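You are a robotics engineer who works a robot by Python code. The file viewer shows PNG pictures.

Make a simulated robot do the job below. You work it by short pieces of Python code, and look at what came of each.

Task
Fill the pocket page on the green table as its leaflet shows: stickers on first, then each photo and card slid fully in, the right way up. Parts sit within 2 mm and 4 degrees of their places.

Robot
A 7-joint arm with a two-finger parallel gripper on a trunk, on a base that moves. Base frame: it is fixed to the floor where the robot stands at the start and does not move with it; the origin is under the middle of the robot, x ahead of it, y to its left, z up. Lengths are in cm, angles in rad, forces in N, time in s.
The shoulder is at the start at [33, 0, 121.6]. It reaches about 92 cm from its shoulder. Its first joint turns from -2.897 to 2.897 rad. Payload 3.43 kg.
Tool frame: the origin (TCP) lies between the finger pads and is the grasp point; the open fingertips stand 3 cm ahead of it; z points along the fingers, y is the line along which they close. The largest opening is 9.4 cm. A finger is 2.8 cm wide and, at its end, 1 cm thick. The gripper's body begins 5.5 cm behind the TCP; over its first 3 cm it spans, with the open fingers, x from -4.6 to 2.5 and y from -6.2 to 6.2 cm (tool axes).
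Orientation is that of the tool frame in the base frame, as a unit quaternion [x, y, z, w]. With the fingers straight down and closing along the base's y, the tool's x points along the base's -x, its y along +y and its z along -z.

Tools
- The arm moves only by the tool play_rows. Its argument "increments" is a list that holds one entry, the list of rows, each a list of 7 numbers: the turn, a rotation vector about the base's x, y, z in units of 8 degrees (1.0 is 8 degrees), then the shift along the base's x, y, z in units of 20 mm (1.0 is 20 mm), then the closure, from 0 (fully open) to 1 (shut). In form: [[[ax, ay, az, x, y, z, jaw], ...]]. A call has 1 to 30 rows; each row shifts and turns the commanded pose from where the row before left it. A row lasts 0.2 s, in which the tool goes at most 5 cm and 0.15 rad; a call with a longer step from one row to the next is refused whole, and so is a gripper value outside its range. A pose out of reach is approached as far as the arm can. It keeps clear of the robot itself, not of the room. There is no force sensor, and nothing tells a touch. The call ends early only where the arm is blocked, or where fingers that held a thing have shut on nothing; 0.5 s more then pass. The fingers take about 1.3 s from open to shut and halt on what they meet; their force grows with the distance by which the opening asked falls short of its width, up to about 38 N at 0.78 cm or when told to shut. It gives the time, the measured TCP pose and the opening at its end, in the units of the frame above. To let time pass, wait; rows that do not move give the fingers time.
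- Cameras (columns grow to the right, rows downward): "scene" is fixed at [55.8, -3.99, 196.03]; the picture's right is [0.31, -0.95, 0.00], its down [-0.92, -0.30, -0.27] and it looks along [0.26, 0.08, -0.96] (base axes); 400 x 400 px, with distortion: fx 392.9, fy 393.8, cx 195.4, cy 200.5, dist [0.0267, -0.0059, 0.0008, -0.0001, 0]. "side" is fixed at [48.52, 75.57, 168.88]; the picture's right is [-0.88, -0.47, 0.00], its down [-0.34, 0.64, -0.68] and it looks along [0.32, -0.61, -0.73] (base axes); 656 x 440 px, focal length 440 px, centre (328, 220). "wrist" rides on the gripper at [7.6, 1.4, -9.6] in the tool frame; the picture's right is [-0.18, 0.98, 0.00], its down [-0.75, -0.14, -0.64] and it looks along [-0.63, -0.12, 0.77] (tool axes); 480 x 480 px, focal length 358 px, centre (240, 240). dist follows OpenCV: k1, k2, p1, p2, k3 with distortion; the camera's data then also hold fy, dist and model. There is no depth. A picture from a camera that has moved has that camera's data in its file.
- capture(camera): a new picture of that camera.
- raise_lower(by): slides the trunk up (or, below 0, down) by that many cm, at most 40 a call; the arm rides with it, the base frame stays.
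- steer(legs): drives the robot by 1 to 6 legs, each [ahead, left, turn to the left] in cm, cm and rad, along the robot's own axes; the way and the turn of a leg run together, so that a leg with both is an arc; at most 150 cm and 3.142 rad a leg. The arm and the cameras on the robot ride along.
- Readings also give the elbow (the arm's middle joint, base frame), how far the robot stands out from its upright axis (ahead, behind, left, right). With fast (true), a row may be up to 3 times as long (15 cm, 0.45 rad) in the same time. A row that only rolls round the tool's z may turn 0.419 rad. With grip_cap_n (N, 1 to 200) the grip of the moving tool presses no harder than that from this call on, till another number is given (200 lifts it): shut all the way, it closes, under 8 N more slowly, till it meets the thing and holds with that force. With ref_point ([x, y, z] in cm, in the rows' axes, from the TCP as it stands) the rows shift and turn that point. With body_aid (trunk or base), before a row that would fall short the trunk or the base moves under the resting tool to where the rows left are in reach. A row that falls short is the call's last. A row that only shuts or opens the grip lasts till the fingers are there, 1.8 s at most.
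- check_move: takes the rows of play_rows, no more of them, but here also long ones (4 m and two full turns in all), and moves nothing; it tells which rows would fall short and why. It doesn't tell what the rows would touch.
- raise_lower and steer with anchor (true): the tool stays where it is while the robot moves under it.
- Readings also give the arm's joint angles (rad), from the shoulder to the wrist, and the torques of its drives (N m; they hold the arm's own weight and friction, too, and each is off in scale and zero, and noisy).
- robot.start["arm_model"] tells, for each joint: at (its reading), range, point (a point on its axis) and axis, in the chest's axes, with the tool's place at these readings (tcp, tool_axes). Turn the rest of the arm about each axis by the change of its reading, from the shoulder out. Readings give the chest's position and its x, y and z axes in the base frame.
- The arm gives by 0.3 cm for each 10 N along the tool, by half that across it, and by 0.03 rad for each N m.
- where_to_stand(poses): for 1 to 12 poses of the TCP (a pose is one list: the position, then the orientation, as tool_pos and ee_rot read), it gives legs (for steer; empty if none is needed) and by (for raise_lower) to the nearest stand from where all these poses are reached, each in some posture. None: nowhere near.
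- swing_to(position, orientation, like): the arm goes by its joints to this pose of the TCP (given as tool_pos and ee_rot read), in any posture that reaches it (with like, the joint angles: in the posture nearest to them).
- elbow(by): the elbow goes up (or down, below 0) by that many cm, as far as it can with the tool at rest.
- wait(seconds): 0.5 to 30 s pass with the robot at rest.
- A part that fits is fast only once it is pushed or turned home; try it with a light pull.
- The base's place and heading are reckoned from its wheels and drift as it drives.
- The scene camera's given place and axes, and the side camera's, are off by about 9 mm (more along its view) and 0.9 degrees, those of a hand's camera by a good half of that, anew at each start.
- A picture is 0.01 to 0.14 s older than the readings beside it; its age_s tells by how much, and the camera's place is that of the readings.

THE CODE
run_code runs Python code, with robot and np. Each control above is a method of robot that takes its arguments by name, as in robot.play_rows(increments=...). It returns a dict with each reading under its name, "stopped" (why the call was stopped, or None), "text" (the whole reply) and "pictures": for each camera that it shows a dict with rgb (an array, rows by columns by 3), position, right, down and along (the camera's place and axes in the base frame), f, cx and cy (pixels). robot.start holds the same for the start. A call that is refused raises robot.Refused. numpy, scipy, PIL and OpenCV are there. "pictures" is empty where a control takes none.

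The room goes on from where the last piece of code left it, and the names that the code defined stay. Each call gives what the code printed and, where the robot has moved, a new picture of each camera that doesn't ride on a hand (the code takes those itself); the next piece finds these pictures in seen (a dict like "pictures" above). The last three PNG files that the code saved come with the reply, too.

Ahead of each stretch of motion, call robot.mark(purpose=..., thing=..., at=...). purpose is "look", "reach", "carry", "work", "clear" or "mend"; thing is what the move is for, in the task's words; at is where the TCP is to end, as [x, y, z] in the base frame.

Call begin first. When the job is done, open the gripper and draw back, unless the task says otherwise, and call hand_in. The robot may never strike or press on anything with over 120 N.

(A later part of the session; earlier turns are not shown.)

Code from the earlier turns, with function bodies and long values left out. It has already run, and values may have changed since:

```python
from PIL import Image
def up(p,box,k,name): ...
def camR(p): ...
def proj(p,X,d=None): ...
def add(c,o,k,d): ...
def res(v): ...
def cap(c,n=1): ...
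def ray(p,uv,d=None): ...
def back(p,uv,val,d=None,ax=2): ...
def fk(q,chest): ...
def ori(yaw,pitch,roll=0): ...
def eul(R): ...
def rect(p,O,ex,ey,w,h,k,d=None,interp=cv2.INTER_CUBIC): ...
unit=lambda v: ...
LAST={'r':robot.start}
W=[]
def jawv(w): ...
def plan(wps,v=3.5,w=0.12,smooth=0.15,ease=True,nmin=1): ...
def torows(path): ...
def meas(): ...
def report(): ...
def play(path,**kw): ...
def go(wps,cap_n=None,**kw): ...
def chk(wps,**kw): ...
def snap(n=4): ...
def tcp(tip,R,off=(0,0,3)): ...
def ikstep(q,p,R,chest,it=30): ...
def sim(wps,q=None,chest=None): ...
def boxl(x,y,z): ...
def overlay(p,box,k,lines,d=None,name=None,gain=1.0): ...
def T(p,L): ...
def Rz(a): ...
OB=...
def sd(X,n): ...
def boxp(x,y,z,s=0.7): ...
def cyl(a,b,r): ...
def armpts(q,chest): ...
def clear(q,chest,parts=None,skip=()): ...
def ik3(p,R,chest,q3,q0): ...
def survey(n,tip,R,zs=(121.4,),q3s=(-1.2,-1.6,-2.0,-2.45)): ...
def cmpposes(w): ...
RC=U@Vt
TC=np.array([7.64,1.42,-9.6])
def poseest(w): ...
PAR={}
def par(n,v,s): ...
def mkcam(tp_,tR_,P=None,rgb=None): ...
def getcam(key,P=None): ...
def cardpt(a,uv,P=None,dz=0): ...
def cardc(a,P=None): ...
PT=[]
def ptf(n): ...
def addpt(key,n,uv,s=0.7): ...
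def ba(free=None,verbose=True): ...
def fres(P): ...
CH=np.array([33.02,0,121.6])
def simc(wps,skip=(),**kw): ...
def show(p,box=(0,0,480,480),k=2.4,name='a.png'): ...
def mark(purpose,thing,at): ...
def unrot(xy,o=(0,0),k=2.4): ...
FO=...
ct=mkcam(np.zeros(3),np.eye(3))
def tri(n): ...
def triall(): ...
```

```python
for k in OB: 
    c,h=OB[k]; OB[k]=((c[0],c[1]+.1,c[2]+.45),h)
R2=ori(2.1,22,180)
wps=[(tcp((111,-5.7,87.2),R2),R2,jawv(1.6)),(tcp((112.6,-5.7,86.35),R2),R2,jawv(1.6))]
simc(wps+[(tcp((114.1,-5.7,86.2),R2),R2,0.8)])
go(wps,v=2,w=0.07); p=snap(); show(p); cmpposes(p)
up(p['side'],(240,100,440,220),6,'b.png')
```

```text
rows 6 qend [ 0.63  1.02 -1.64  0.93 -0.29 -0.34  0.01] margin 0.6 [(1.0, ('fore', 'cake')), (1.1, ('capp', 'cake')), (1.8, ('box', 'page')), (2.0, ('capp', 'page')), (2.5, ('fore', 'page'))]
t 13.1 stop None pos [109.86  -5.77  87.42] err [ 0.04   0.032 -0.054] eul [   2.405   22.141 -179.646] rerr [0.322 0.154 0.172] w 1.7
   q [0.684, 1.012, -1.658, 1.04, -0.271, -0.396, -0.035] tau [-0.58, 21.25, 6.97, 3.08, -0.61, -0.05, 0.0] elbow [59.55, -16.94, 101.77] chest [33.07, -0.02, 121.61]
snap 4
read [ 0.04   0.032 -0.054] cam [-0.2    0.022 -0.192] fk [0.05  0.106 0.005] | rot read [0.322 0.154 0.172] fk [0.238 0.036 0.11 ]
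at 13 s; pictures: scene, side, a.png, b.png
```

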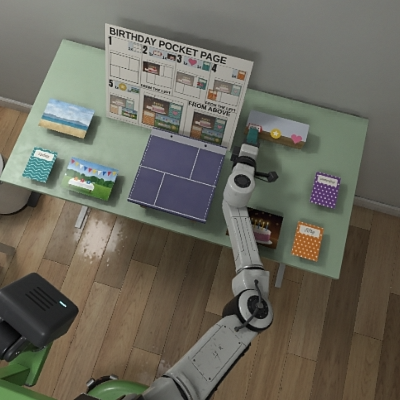

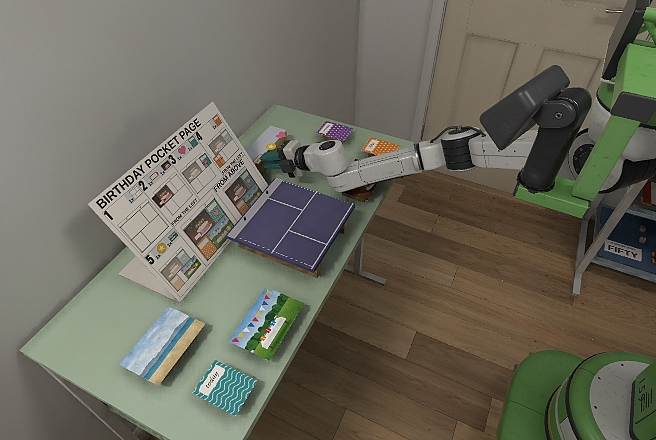

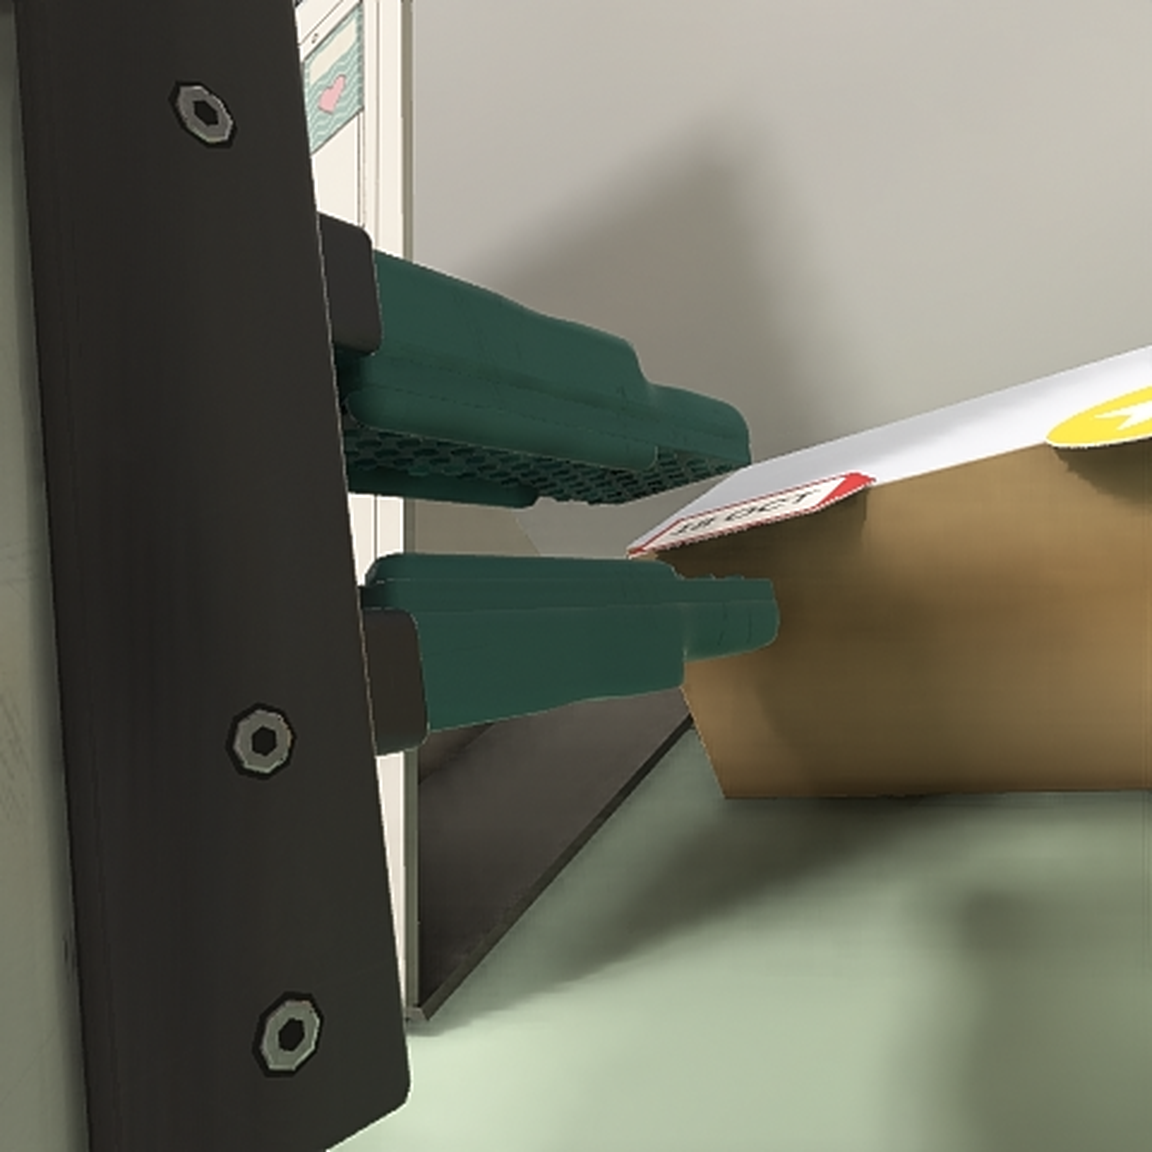

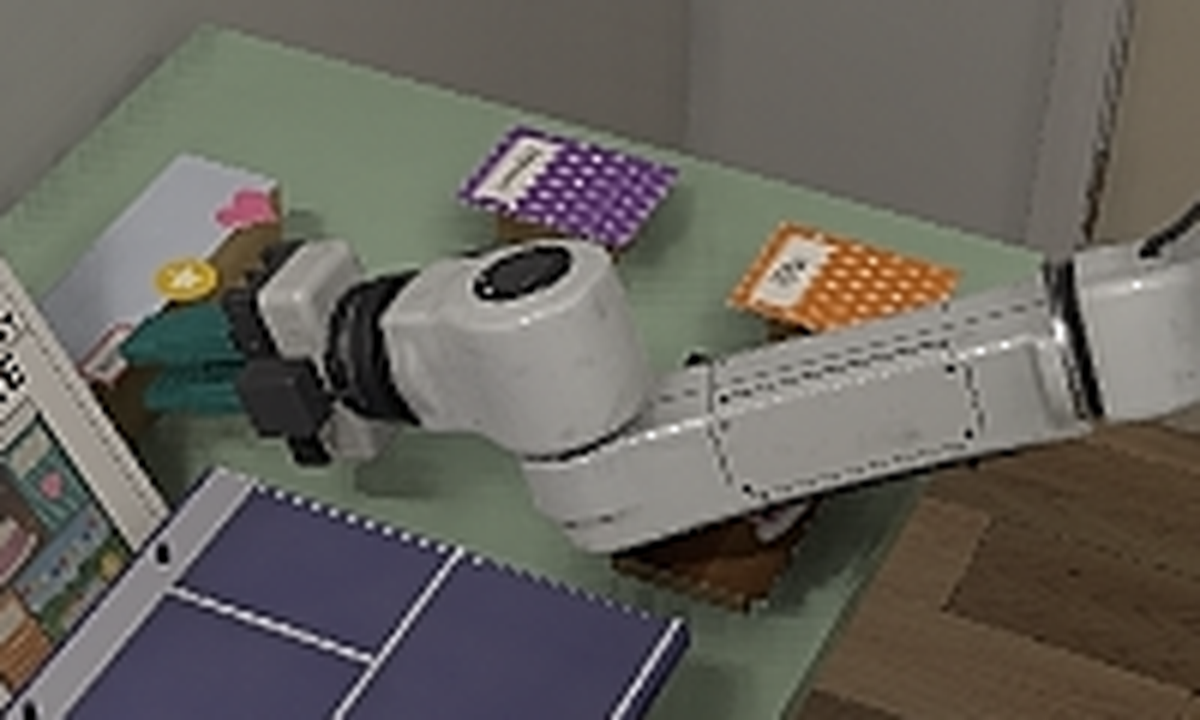

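```python
def poly(X): X=np.array(X); return [(X[i],X[(i+1)%len(X)]) for i in range(len(X))]
def ovw(i,box,k,lines,name='a.png',gain=1):
    c=getcam(('w',i)) if isinstance(i,int) else i; x0,y0,x1,y1=box
    im=overlay(c,(y0,480-x1,y1,480-x0),k,lines,gain=gain); Image.fromarray(np.rot90(im,-1).copy()).save(name)
lab=[PAR['pt_'+k] for k in ['aTL','aTR','aTip','aBR','aBL']]
ovw(4,(250,170,380,260),9,[(poly(lab),(0,0,255))])
q=LAST['r']['joint angles']; x,R,pts,axs=fk(q,CH); w=pts[5]; a=axs[5]
rings=[(poly(cyl(w+s*a,w+(s+.01)*a,r)[:24]),(255,0,0)) for s,r in [(5.5,4.7),(-3.5,4.7),(-10,4)]]
overlay(getcam(('side',4)),(300,125,410,215),11,[(poly(cardc('c')),(0,255,255))]+rings,name='b.png',gain=1.5)
overlay(getcam(('scene',4)),(210,160,300,260),11,[(poly(cardc('c')),(0,255,255))]+rings,name='c.png',gain=1.5)
print(w,a,clear(q,CH)[:4])
```

```text
[90.842 -6.461 95.167] [ 0.376 -0.024  0.926] [(0.9, 'capp', 'cake'), (1.2, 'fore', 'cake'), (1.7, 'box', 'page'), (2.1, 'capp', 'page')]
at 13 s; pictures: a.png, b.png, c.png
```

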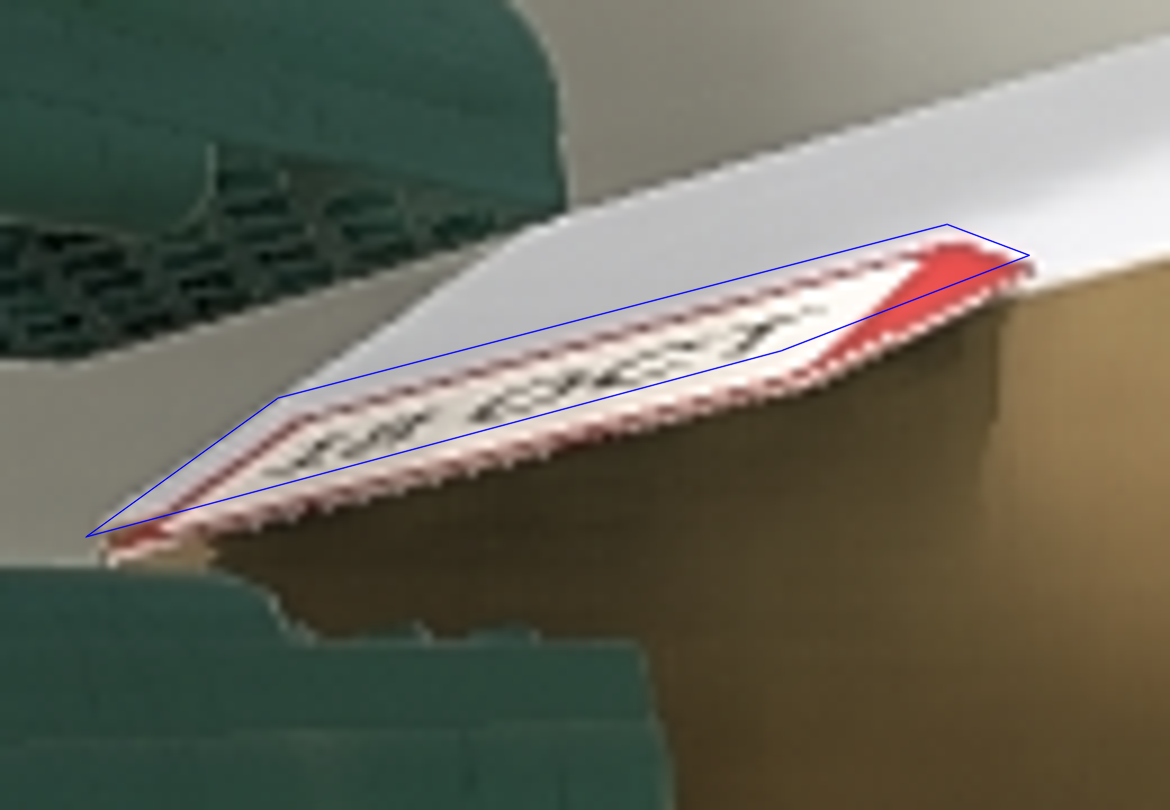

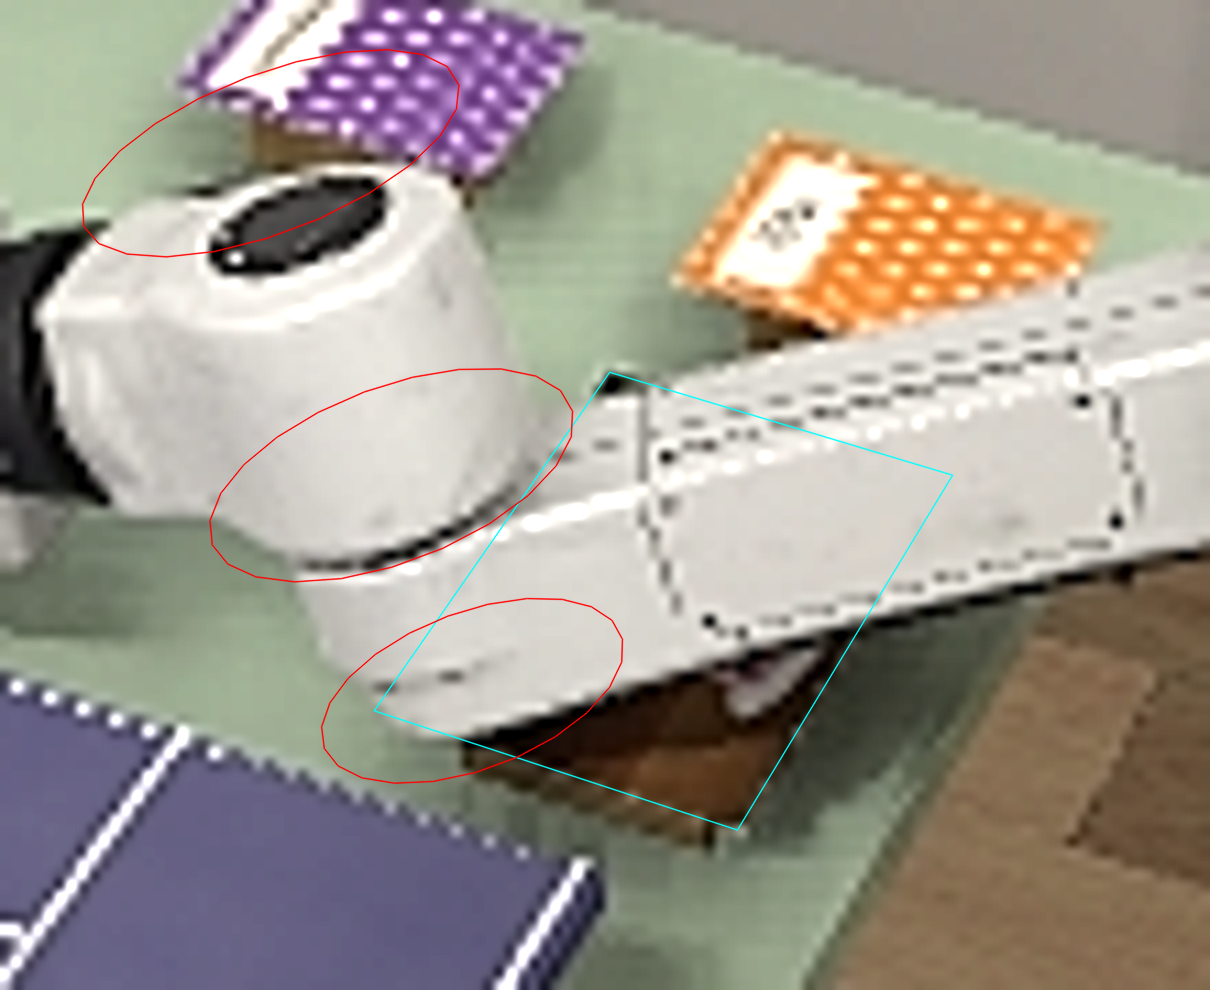

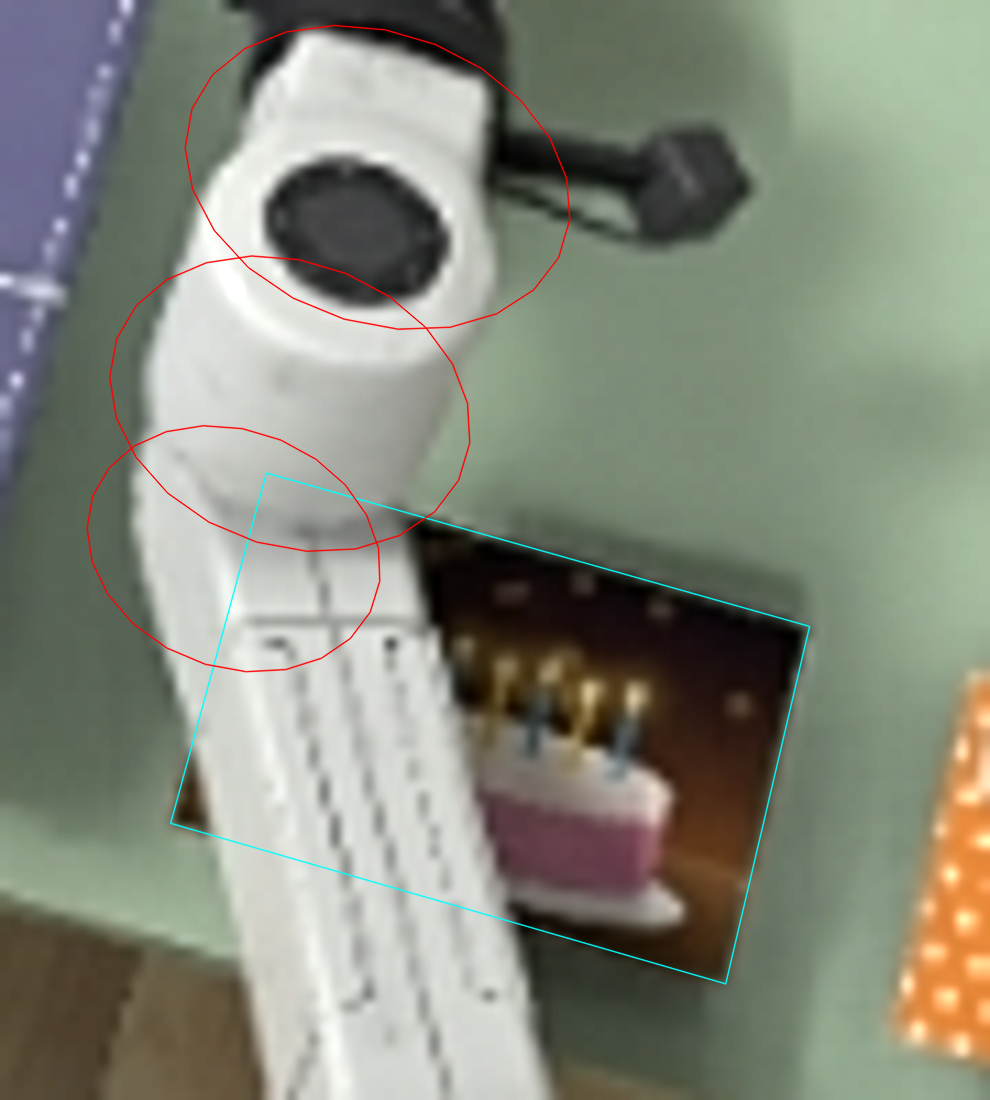

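```python
for n,xy in dict(aTL=(296,412),aTR=(962,239),aTip=(1038,268),aBR=(803,378),aBL=(104,552),lTL=(527,230)).items(): addpt(('w',4),n,unrot(xy,(250,170),9),0.7)
addpt(('w',4),'lbot',unrot((726,797)),.8)
FO+=[(1,-1,1.6,unrot((570,213),(250,170),9)),(1,1,1.6,unrot((642,643),(250,170),9))]
ba()
for k in ['aTL','aTR','aTip','aBR','aBL','lBL']: print(k,PAR['pt_'+k])
c=getcam(('w',4)); print('tip',c['tp']+3*c['tR'][:,2],PAR['w4'],TC+RC@PAR['he'][:3],PAR['fing'],fres(PAR)*1.5,PAR['cz'])
g=tcp((114.05,-5.75,86.15),R2)
path=plan([(g,R2,jawv(1.6))],v=0.6)+[(g,R2,jawv(1.6)),(g,R2,jawv(0.4))]
play(path); p=snap(); cmpposes(p); show(p,(220,150,380,300),7)
```

```text
cost 30.57503552440725 n 472
  out ('side', 0) cBL [ 2.144 -1.357]
aTL [115.541  -3.534  86.132]
aTR [115.736  -7.404  86.071]
aTip [114.582  -8.181  86.079]
aBR [113.431  -7.504  86.11 ]
aBL [113.35   -3.631  86.107]
lBL [114.351  -2.913  86.022]
tip [112.55   -5.617  86.296] [-0.005  0.009  0.018  0.    -0.     0.   ] [ 7.593  2.058 -9.344] [1.378 0.106 2.98 ] [ 0.586 -0.952  0.178  3.055  0.053 -0.059 -0.338 -2.634 -0.442 -0.116 -0.374  0.588  0.629 -0.104  0.679  0.026 -0.617  0.289] [83.638]
t 15.3 stop None pos [111.27  -5.81  87.15] err [-0.     0.042 -0.124] eul [   2.407   22.366 -179.641] rerr [0.318 0.378 0.171] w 0.43
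   q [0.623, 1.016, -1.621, 0.935, -0.274, -0.342, -0.024] tau [-0.46, 25.01, 8.66, 3.43, -0.8, -0.03, -0.04] elbow [60.72, -15.33, 101.7] chest [33.08, -0.02, 121.6]
snap 5
read [-0.     0.042 -0.124] cam [-0.089  0.062 -0.048] fk [ 0.089  0.085 -0.047] | rot read [0.318 0.378 0.171] fk [0.363 0.255 0.074]
at 15 s; pictures: scene, side, a.png
```

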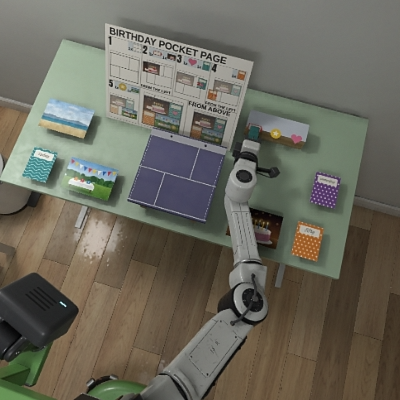

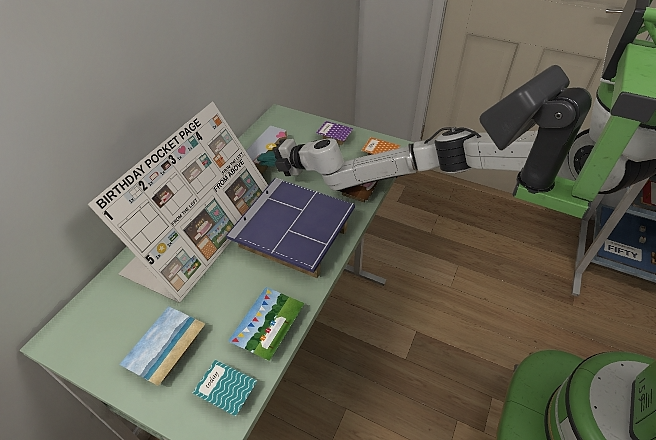

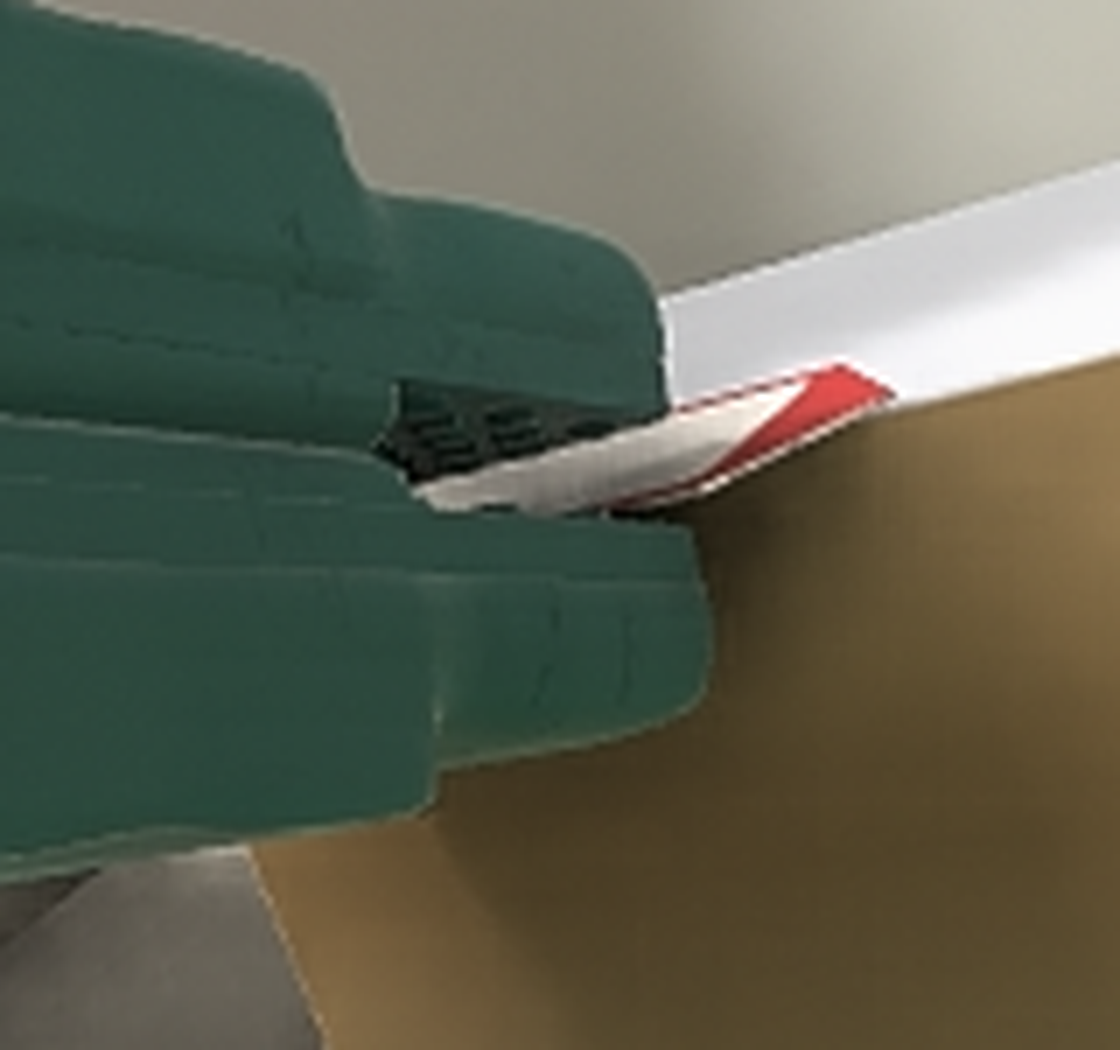

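```python
g2=tcp((114.1,-5.75,86.5),R2)
mark('work','label sticker',g2)
play([((g+g2)/2,R2,jawv(0.4)),(g2,R2,1.0),(g2,R2,1.0)]); p=snap(); cmpposes(p); show(p,(220,150,380,300),7)
```

```text
t 16.3 stop None pos [111.53  -5.9   87.86] err [ 0.21  -0.048  0.236] eul [   2.162   21.968 -179.989] rerr [ 0.011 -0.032  0.058] w 0.0
   q [0.623, 1.025, -1.623, 0.939, -0.269, -0.347, -0.028] tau [-0.26, 19.98, 6.66, 2.16, -0.42, 0.12, 0.16] elbow [60.77, -15.25, 102.16] chest [33.02, 0.05, 121.54]
snap 6
read [ 0.21  -0.048  0.236] cam [ 0.014 -0.128  0.065] fk [0.244 0.007 0.168] | rot read [ 0.011 -0.032  0.058] fk [ 0.013 -0.064  0.052]
at 16 s; pictures: scene, side, a.png
```

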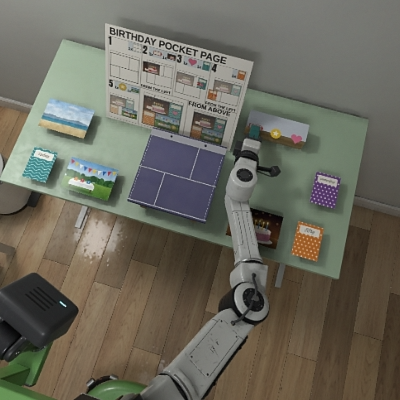

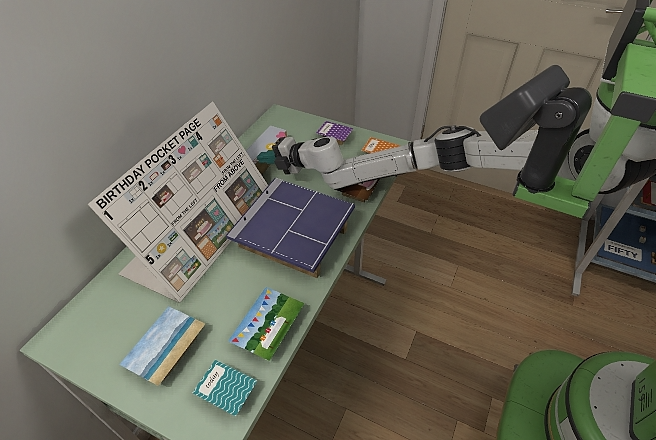

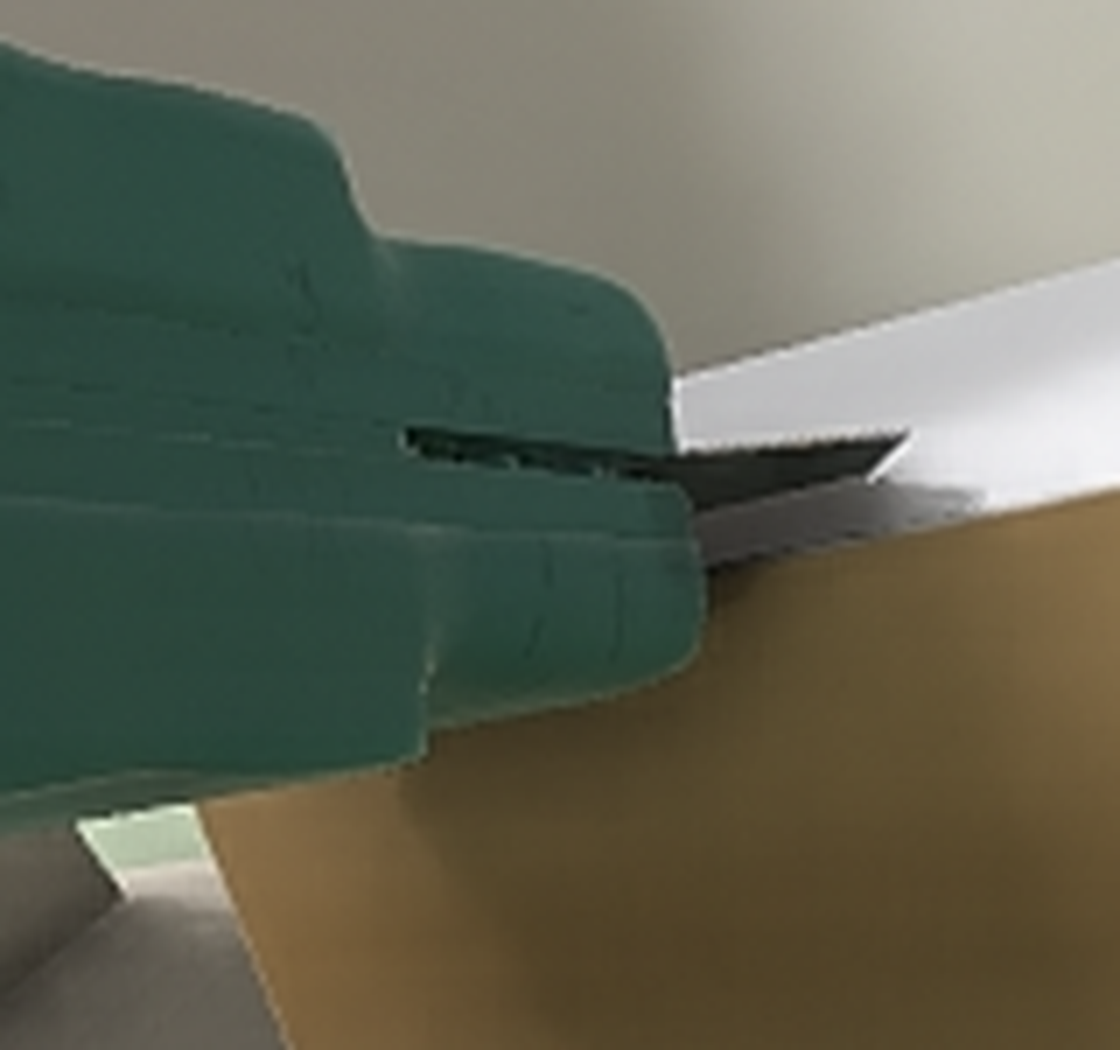

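```python
R3=ori(2.1,30,180)
mark('carry','label sticker',tcp((82.7,-10.7,85),ori(2,50,180)))
go([(tcp((114.2,-5.75,88),R2),R2,1),(tcp((111.5,-6.5,90.5),R3),R3,1)],v=1.3,w=0.05); p=snap(); cmpposes(p); show(p,(260,180,380,270),10)
up(p['side'],(245,125,305,180),16,'b.png'); up(p['scene'],(232,112,282,162),16,'c.png')
```

```text
t 18.0 stop None pos [108.96  -6.64  91.93] err [ 0.056 -0.045 -0.07 ] eul [   1.99    29.976 -179.883] rerr [ 0.102 -0.021 -0.169] w 0.0
   q [0.745, 1.274, -1.894, 1.278, 0.173, -0.541, -0.115] tau [-0.75, 21.92, 9.08, 0.37, -0.82, 0.03, -0.01] elbow [61.29, -21.1, 109.5] chest [33.02, 0.06, 121.51]
snap 7
read [ 0.056 -0.045 -0.07 ] cam [-0.01  -0.159 -0.22 ] fk [ 0.041  0.07  -0.108] | rot read [ 0.102 -0.021 -0.169] fk [ 0.214 -0.026 -0.033]
at 18 s; pictures: scene, side, a.png, b.png, c.png
```

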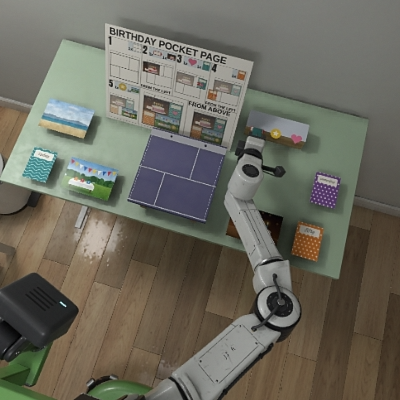

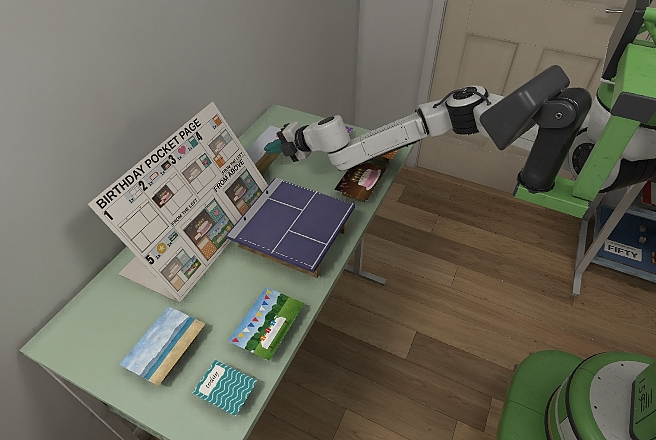

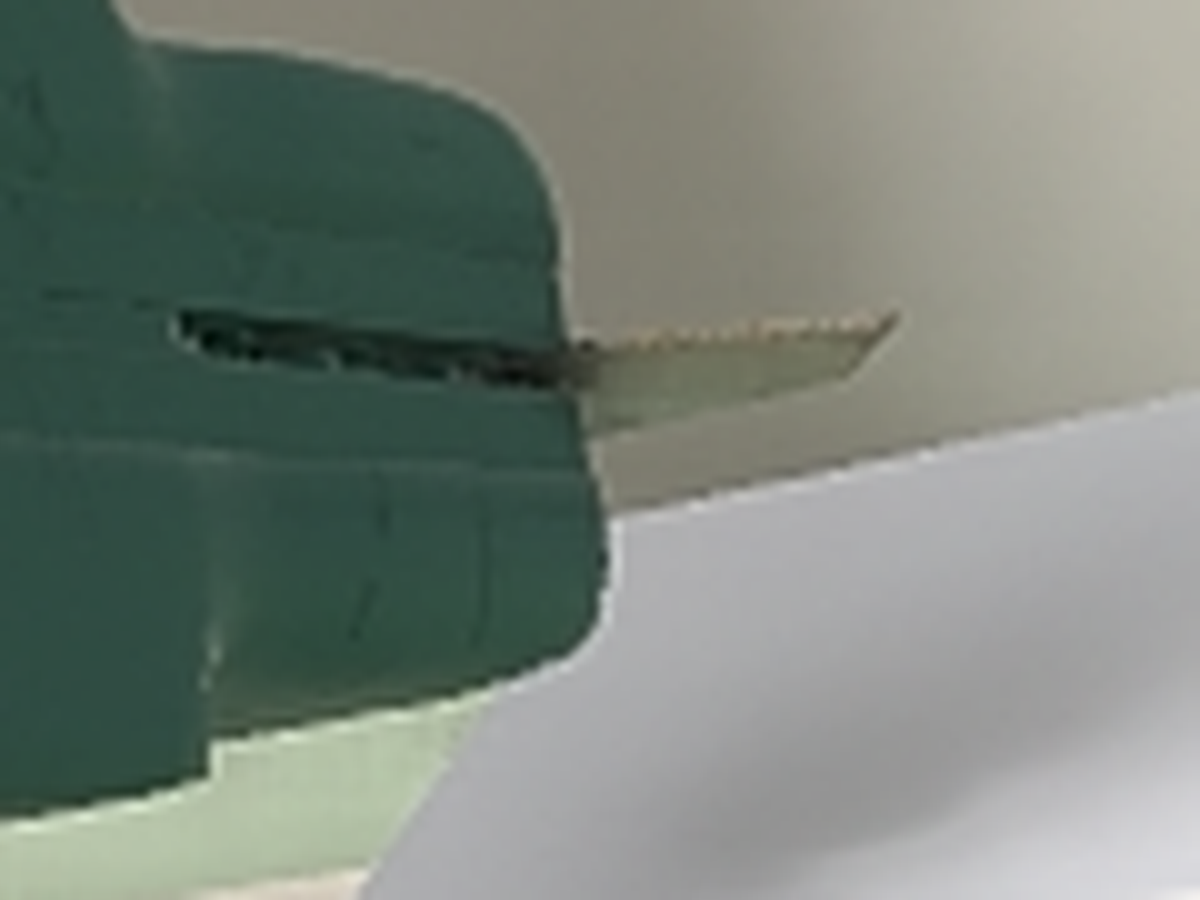

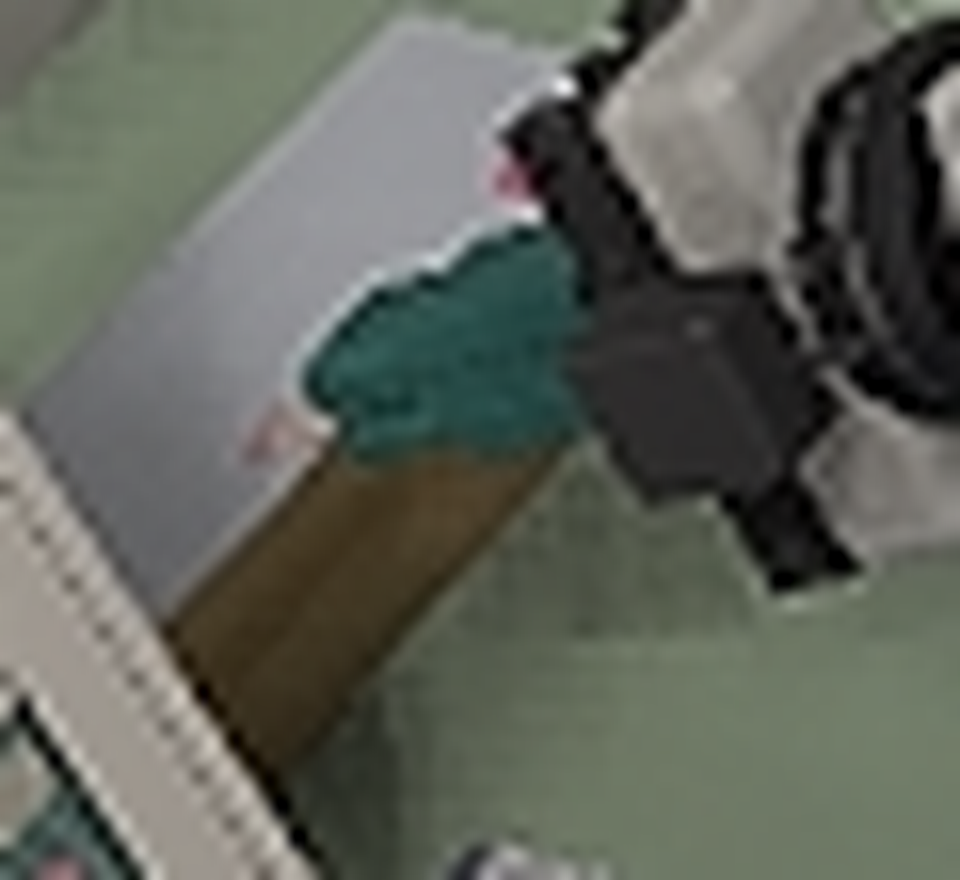

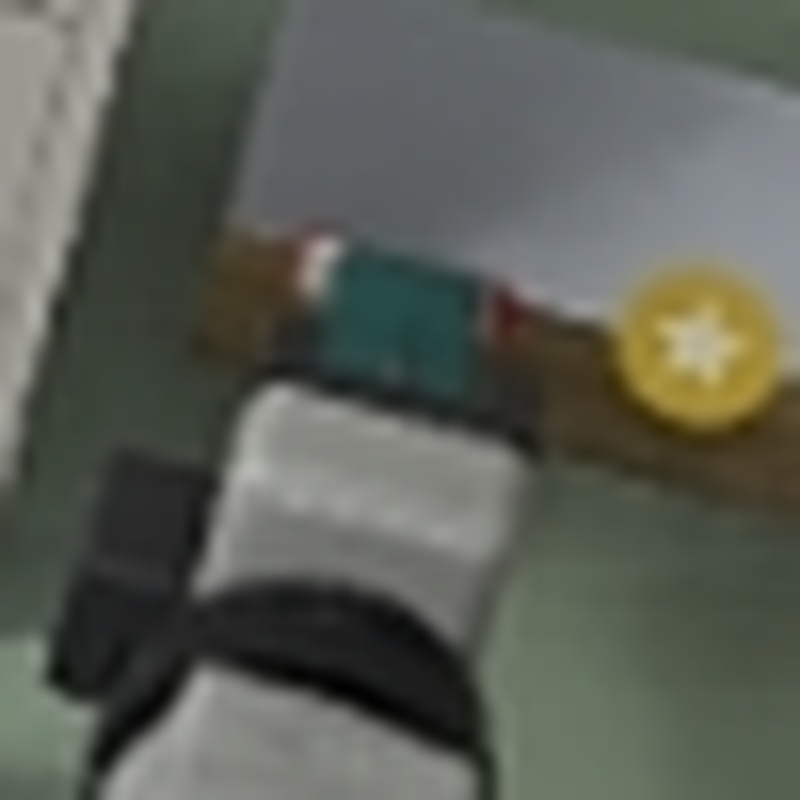

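```python
ct=mkcam(np.zeros(3),np.eye(3))
for xy in [(900,313),(850,378),(590,441),(590,345)]: print(xy,[back(ct,unrot(xy,(260,180),10),y,None,1)[0] for y in (-.1,0,.1)])
for i in (5,6):
    c=getcam(('w',i)); print(i,[c['tR'].T@(PAR['pt_'+k]-c['tp']) for k in ['aTL','aTR','aTip']])
    print([np.array([480-v,u]) for u,v in proj(c,np.array([PAR['pt_aTR'],PAR['pt_aTip']]))])
print((220+845/7,150+362/7),(220+897/7,150+393/7),'6:',(220+868/7,150+480/7),(220+912/7,150+431/7),'7:',(345,217.8),(350,211.3))
def cardimg(key,a,k=60,m=1.0,dz=0):
    w=PAR['csz'][0 if a[0] in 'bgc' else 1]/2+m; h=PAR['csz'][2]/2+m
    w=round(w,1); h=round(h,1)
    O_,A,B=cardpt(a,[(-w,h),(-w+1,h),(-w,h-1)],dz=dz)
    return rect(getcam(key),O_,A-O_,B-O_,2*w,2*h,k)
ci=cardimg(('w',1),'c'); Image.fromarray(ci).save('a.png'); print(ci.shape)
# leaflet plane from the fit
Lx=unit(PAR['pt_LTR']-PAR['pt_LTL']); Ly=unit(PAR['pt_LBL']-PAR['pt_LTL']); Ly=unit(Ly-Lx*(Lx@Ly))
O=PAR['pt_hA']-10.4*Lx-5*Ly
LA=rect(getcam(('w',2)),O,Lx,Ly,14,13,90); Image.fromarray(LA).save('b.png')
```

```text
(900, 313) [array([ 2.258, -0.1  ,  4.047]), array([2.505, 0.   , 3.426]), array([2.752, 0.1  , 2.806])]
(850, 378) [array([ 1.433, -0.1  ,  5.442]), array([1.718, 0.   , 4.756]), array([2.004, 0.1  , 4.071])]
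(590, 441) [array([ 0.141, -0.1  ,  5.506]), array([0.486, 0.   , 4.817]), array([0.831, 0.1  , 4.129])]
(590, 345) [array([ 1.448, -0.1  ,  3.031]), array([1.733, 0.   , 2.457]), array([2.018, 0.1  , 1.884])]
5 [array([-2.076, -0.644,  4.447]), array([ 1.798, -0.625,  4.506]), array([ 2.531, -0.188,  3.407])]
[array([341.653, 202.091]), array([349.578, 206.162])]
6 [array([-2.214, -0.021,  4.474]), array([1.66 , 0.018, 4.546]), array([2.395, 0.453, 3.447])]
[array([341.6  , 218.283]), array([349.523, 223.911])]
(340.7142857142857, 201.71428571428572) (348.1428571428571, 206.14285714285714) 6: (344.0, 218.57142857142856) (350.2857142857143, 211.57142857142856) 7: (345, 217.8) (350, 211.3)
(732, 1032, 3)
at 18 s; pictures: a.png, b.png
```

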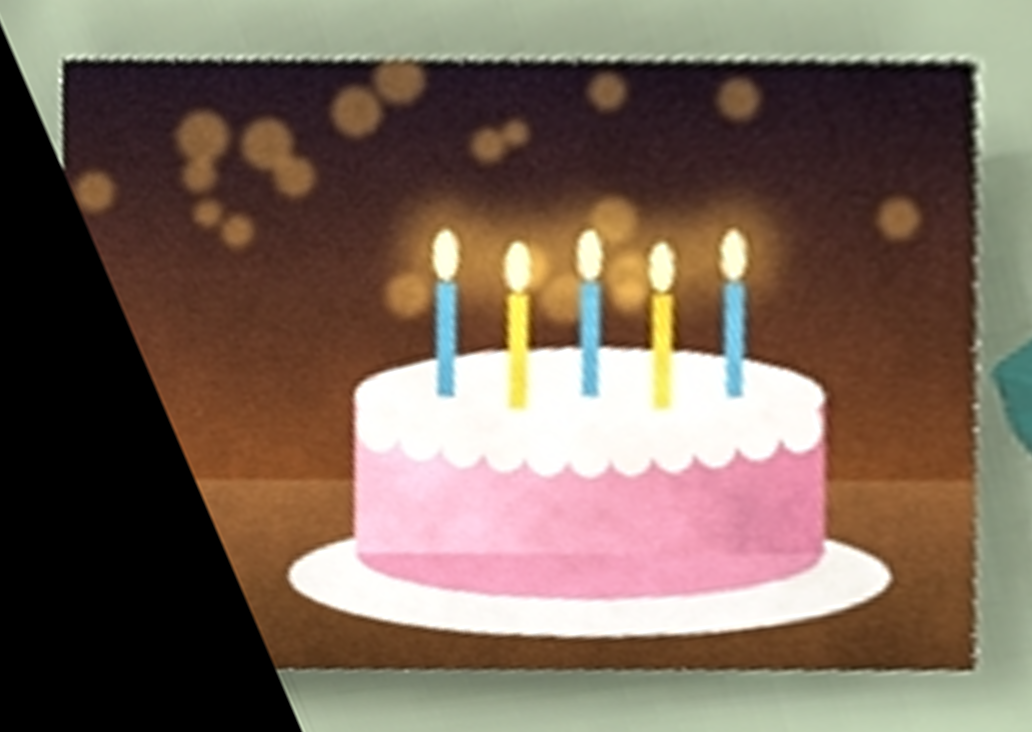

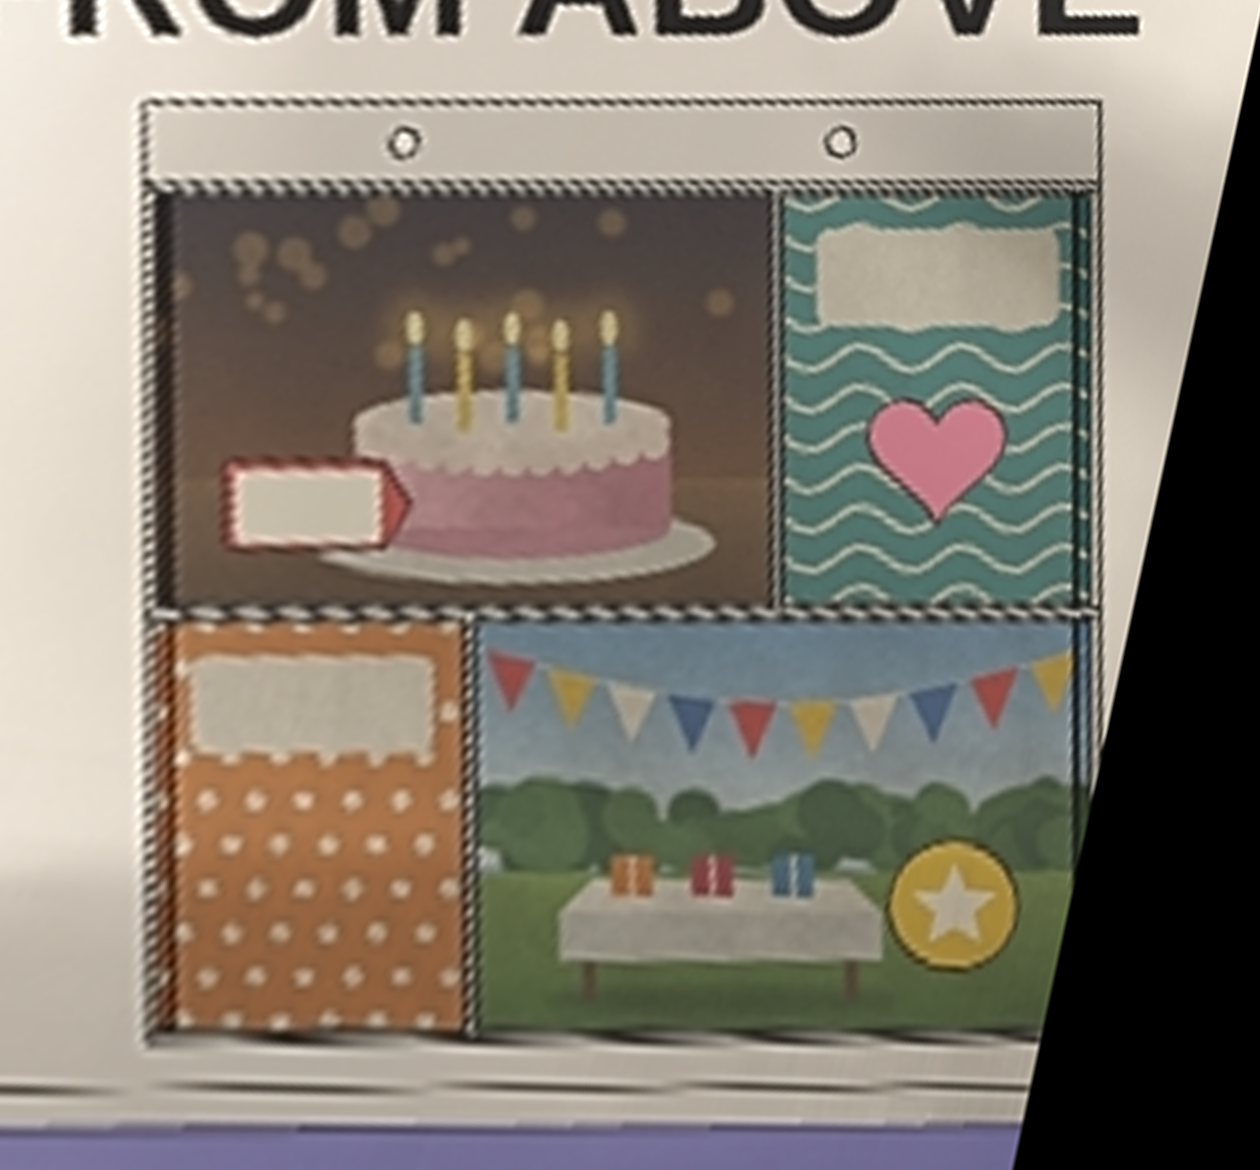

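```python
TGT=dict(c=np.array([-3.6,-2.55]),t=np.array([0,-1.46]),g=np.array([4.2,-2.0]))
Rp=ori(PAR['card_c'][2],55,180)
offL=np.array([0.2,0.02,4.56])
E=cardpt('c',TGT['c']+[0,1.1])[0]; print(E)
wps=[(tcp((98,-9,92),ori(2,45,180)),ori(2,45,180),1),(tcp(E+[0.5,0,5.5],Rp,offL),Rp,1),(tcp(E+[0,0,3],Rp,offL),Rp,1)]
simc(wps); print(chk(wps))
go(wps); p=snap(); cmpposes(p)
ovw(8,(0,0,480,480),2.4,[(poly(cardc('c')),(0,255,255))])
Image.fromarray(cardimg(('w',8),'c')).save('b.png')
```

```text
[ 83.594 -10.714  83.638]
rows 11 qend [ 1.25  1.57 -2.18  2.24  0.47 -0.9  -0.13] margin 0.31 [(5.7, ('body', 'page')), (5.8, ('box', 'page')), (6.1, ('capp', 'page')), (7.7, ('fore', 'page')), (8.6, ('capp', 'cake'))]
every row is in reach
t 20.7 stop None pos [ 81.06 -10.54  90.39] err [0.07  0.063 0.005] eul [   2.142   54.844 -179.728] rerr [ 0.162 -0.15  -0.029] w 0.0
   q [1.25, 1.576, -2.182, 2.243, 0.469, -0.897, -0.124] tau [0.04, 15.29, 7.71, 1.49, -1.33, 0.12, 0.05] elbow [47.72, -34.23, 119.77] chest [33.07, -0.07, 121.53]
snap 8
read [0.07  0.063 0.005] cam [-0.056 -0.049 -0.107] fk [ 0.052 -0.006  0.01 ] | rot read [ 0.162 -0.15  -0.029] fk [ 0.181 -0.144 -0.074]
at 21 s; pictures: scene, side, a.png, b.png
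```

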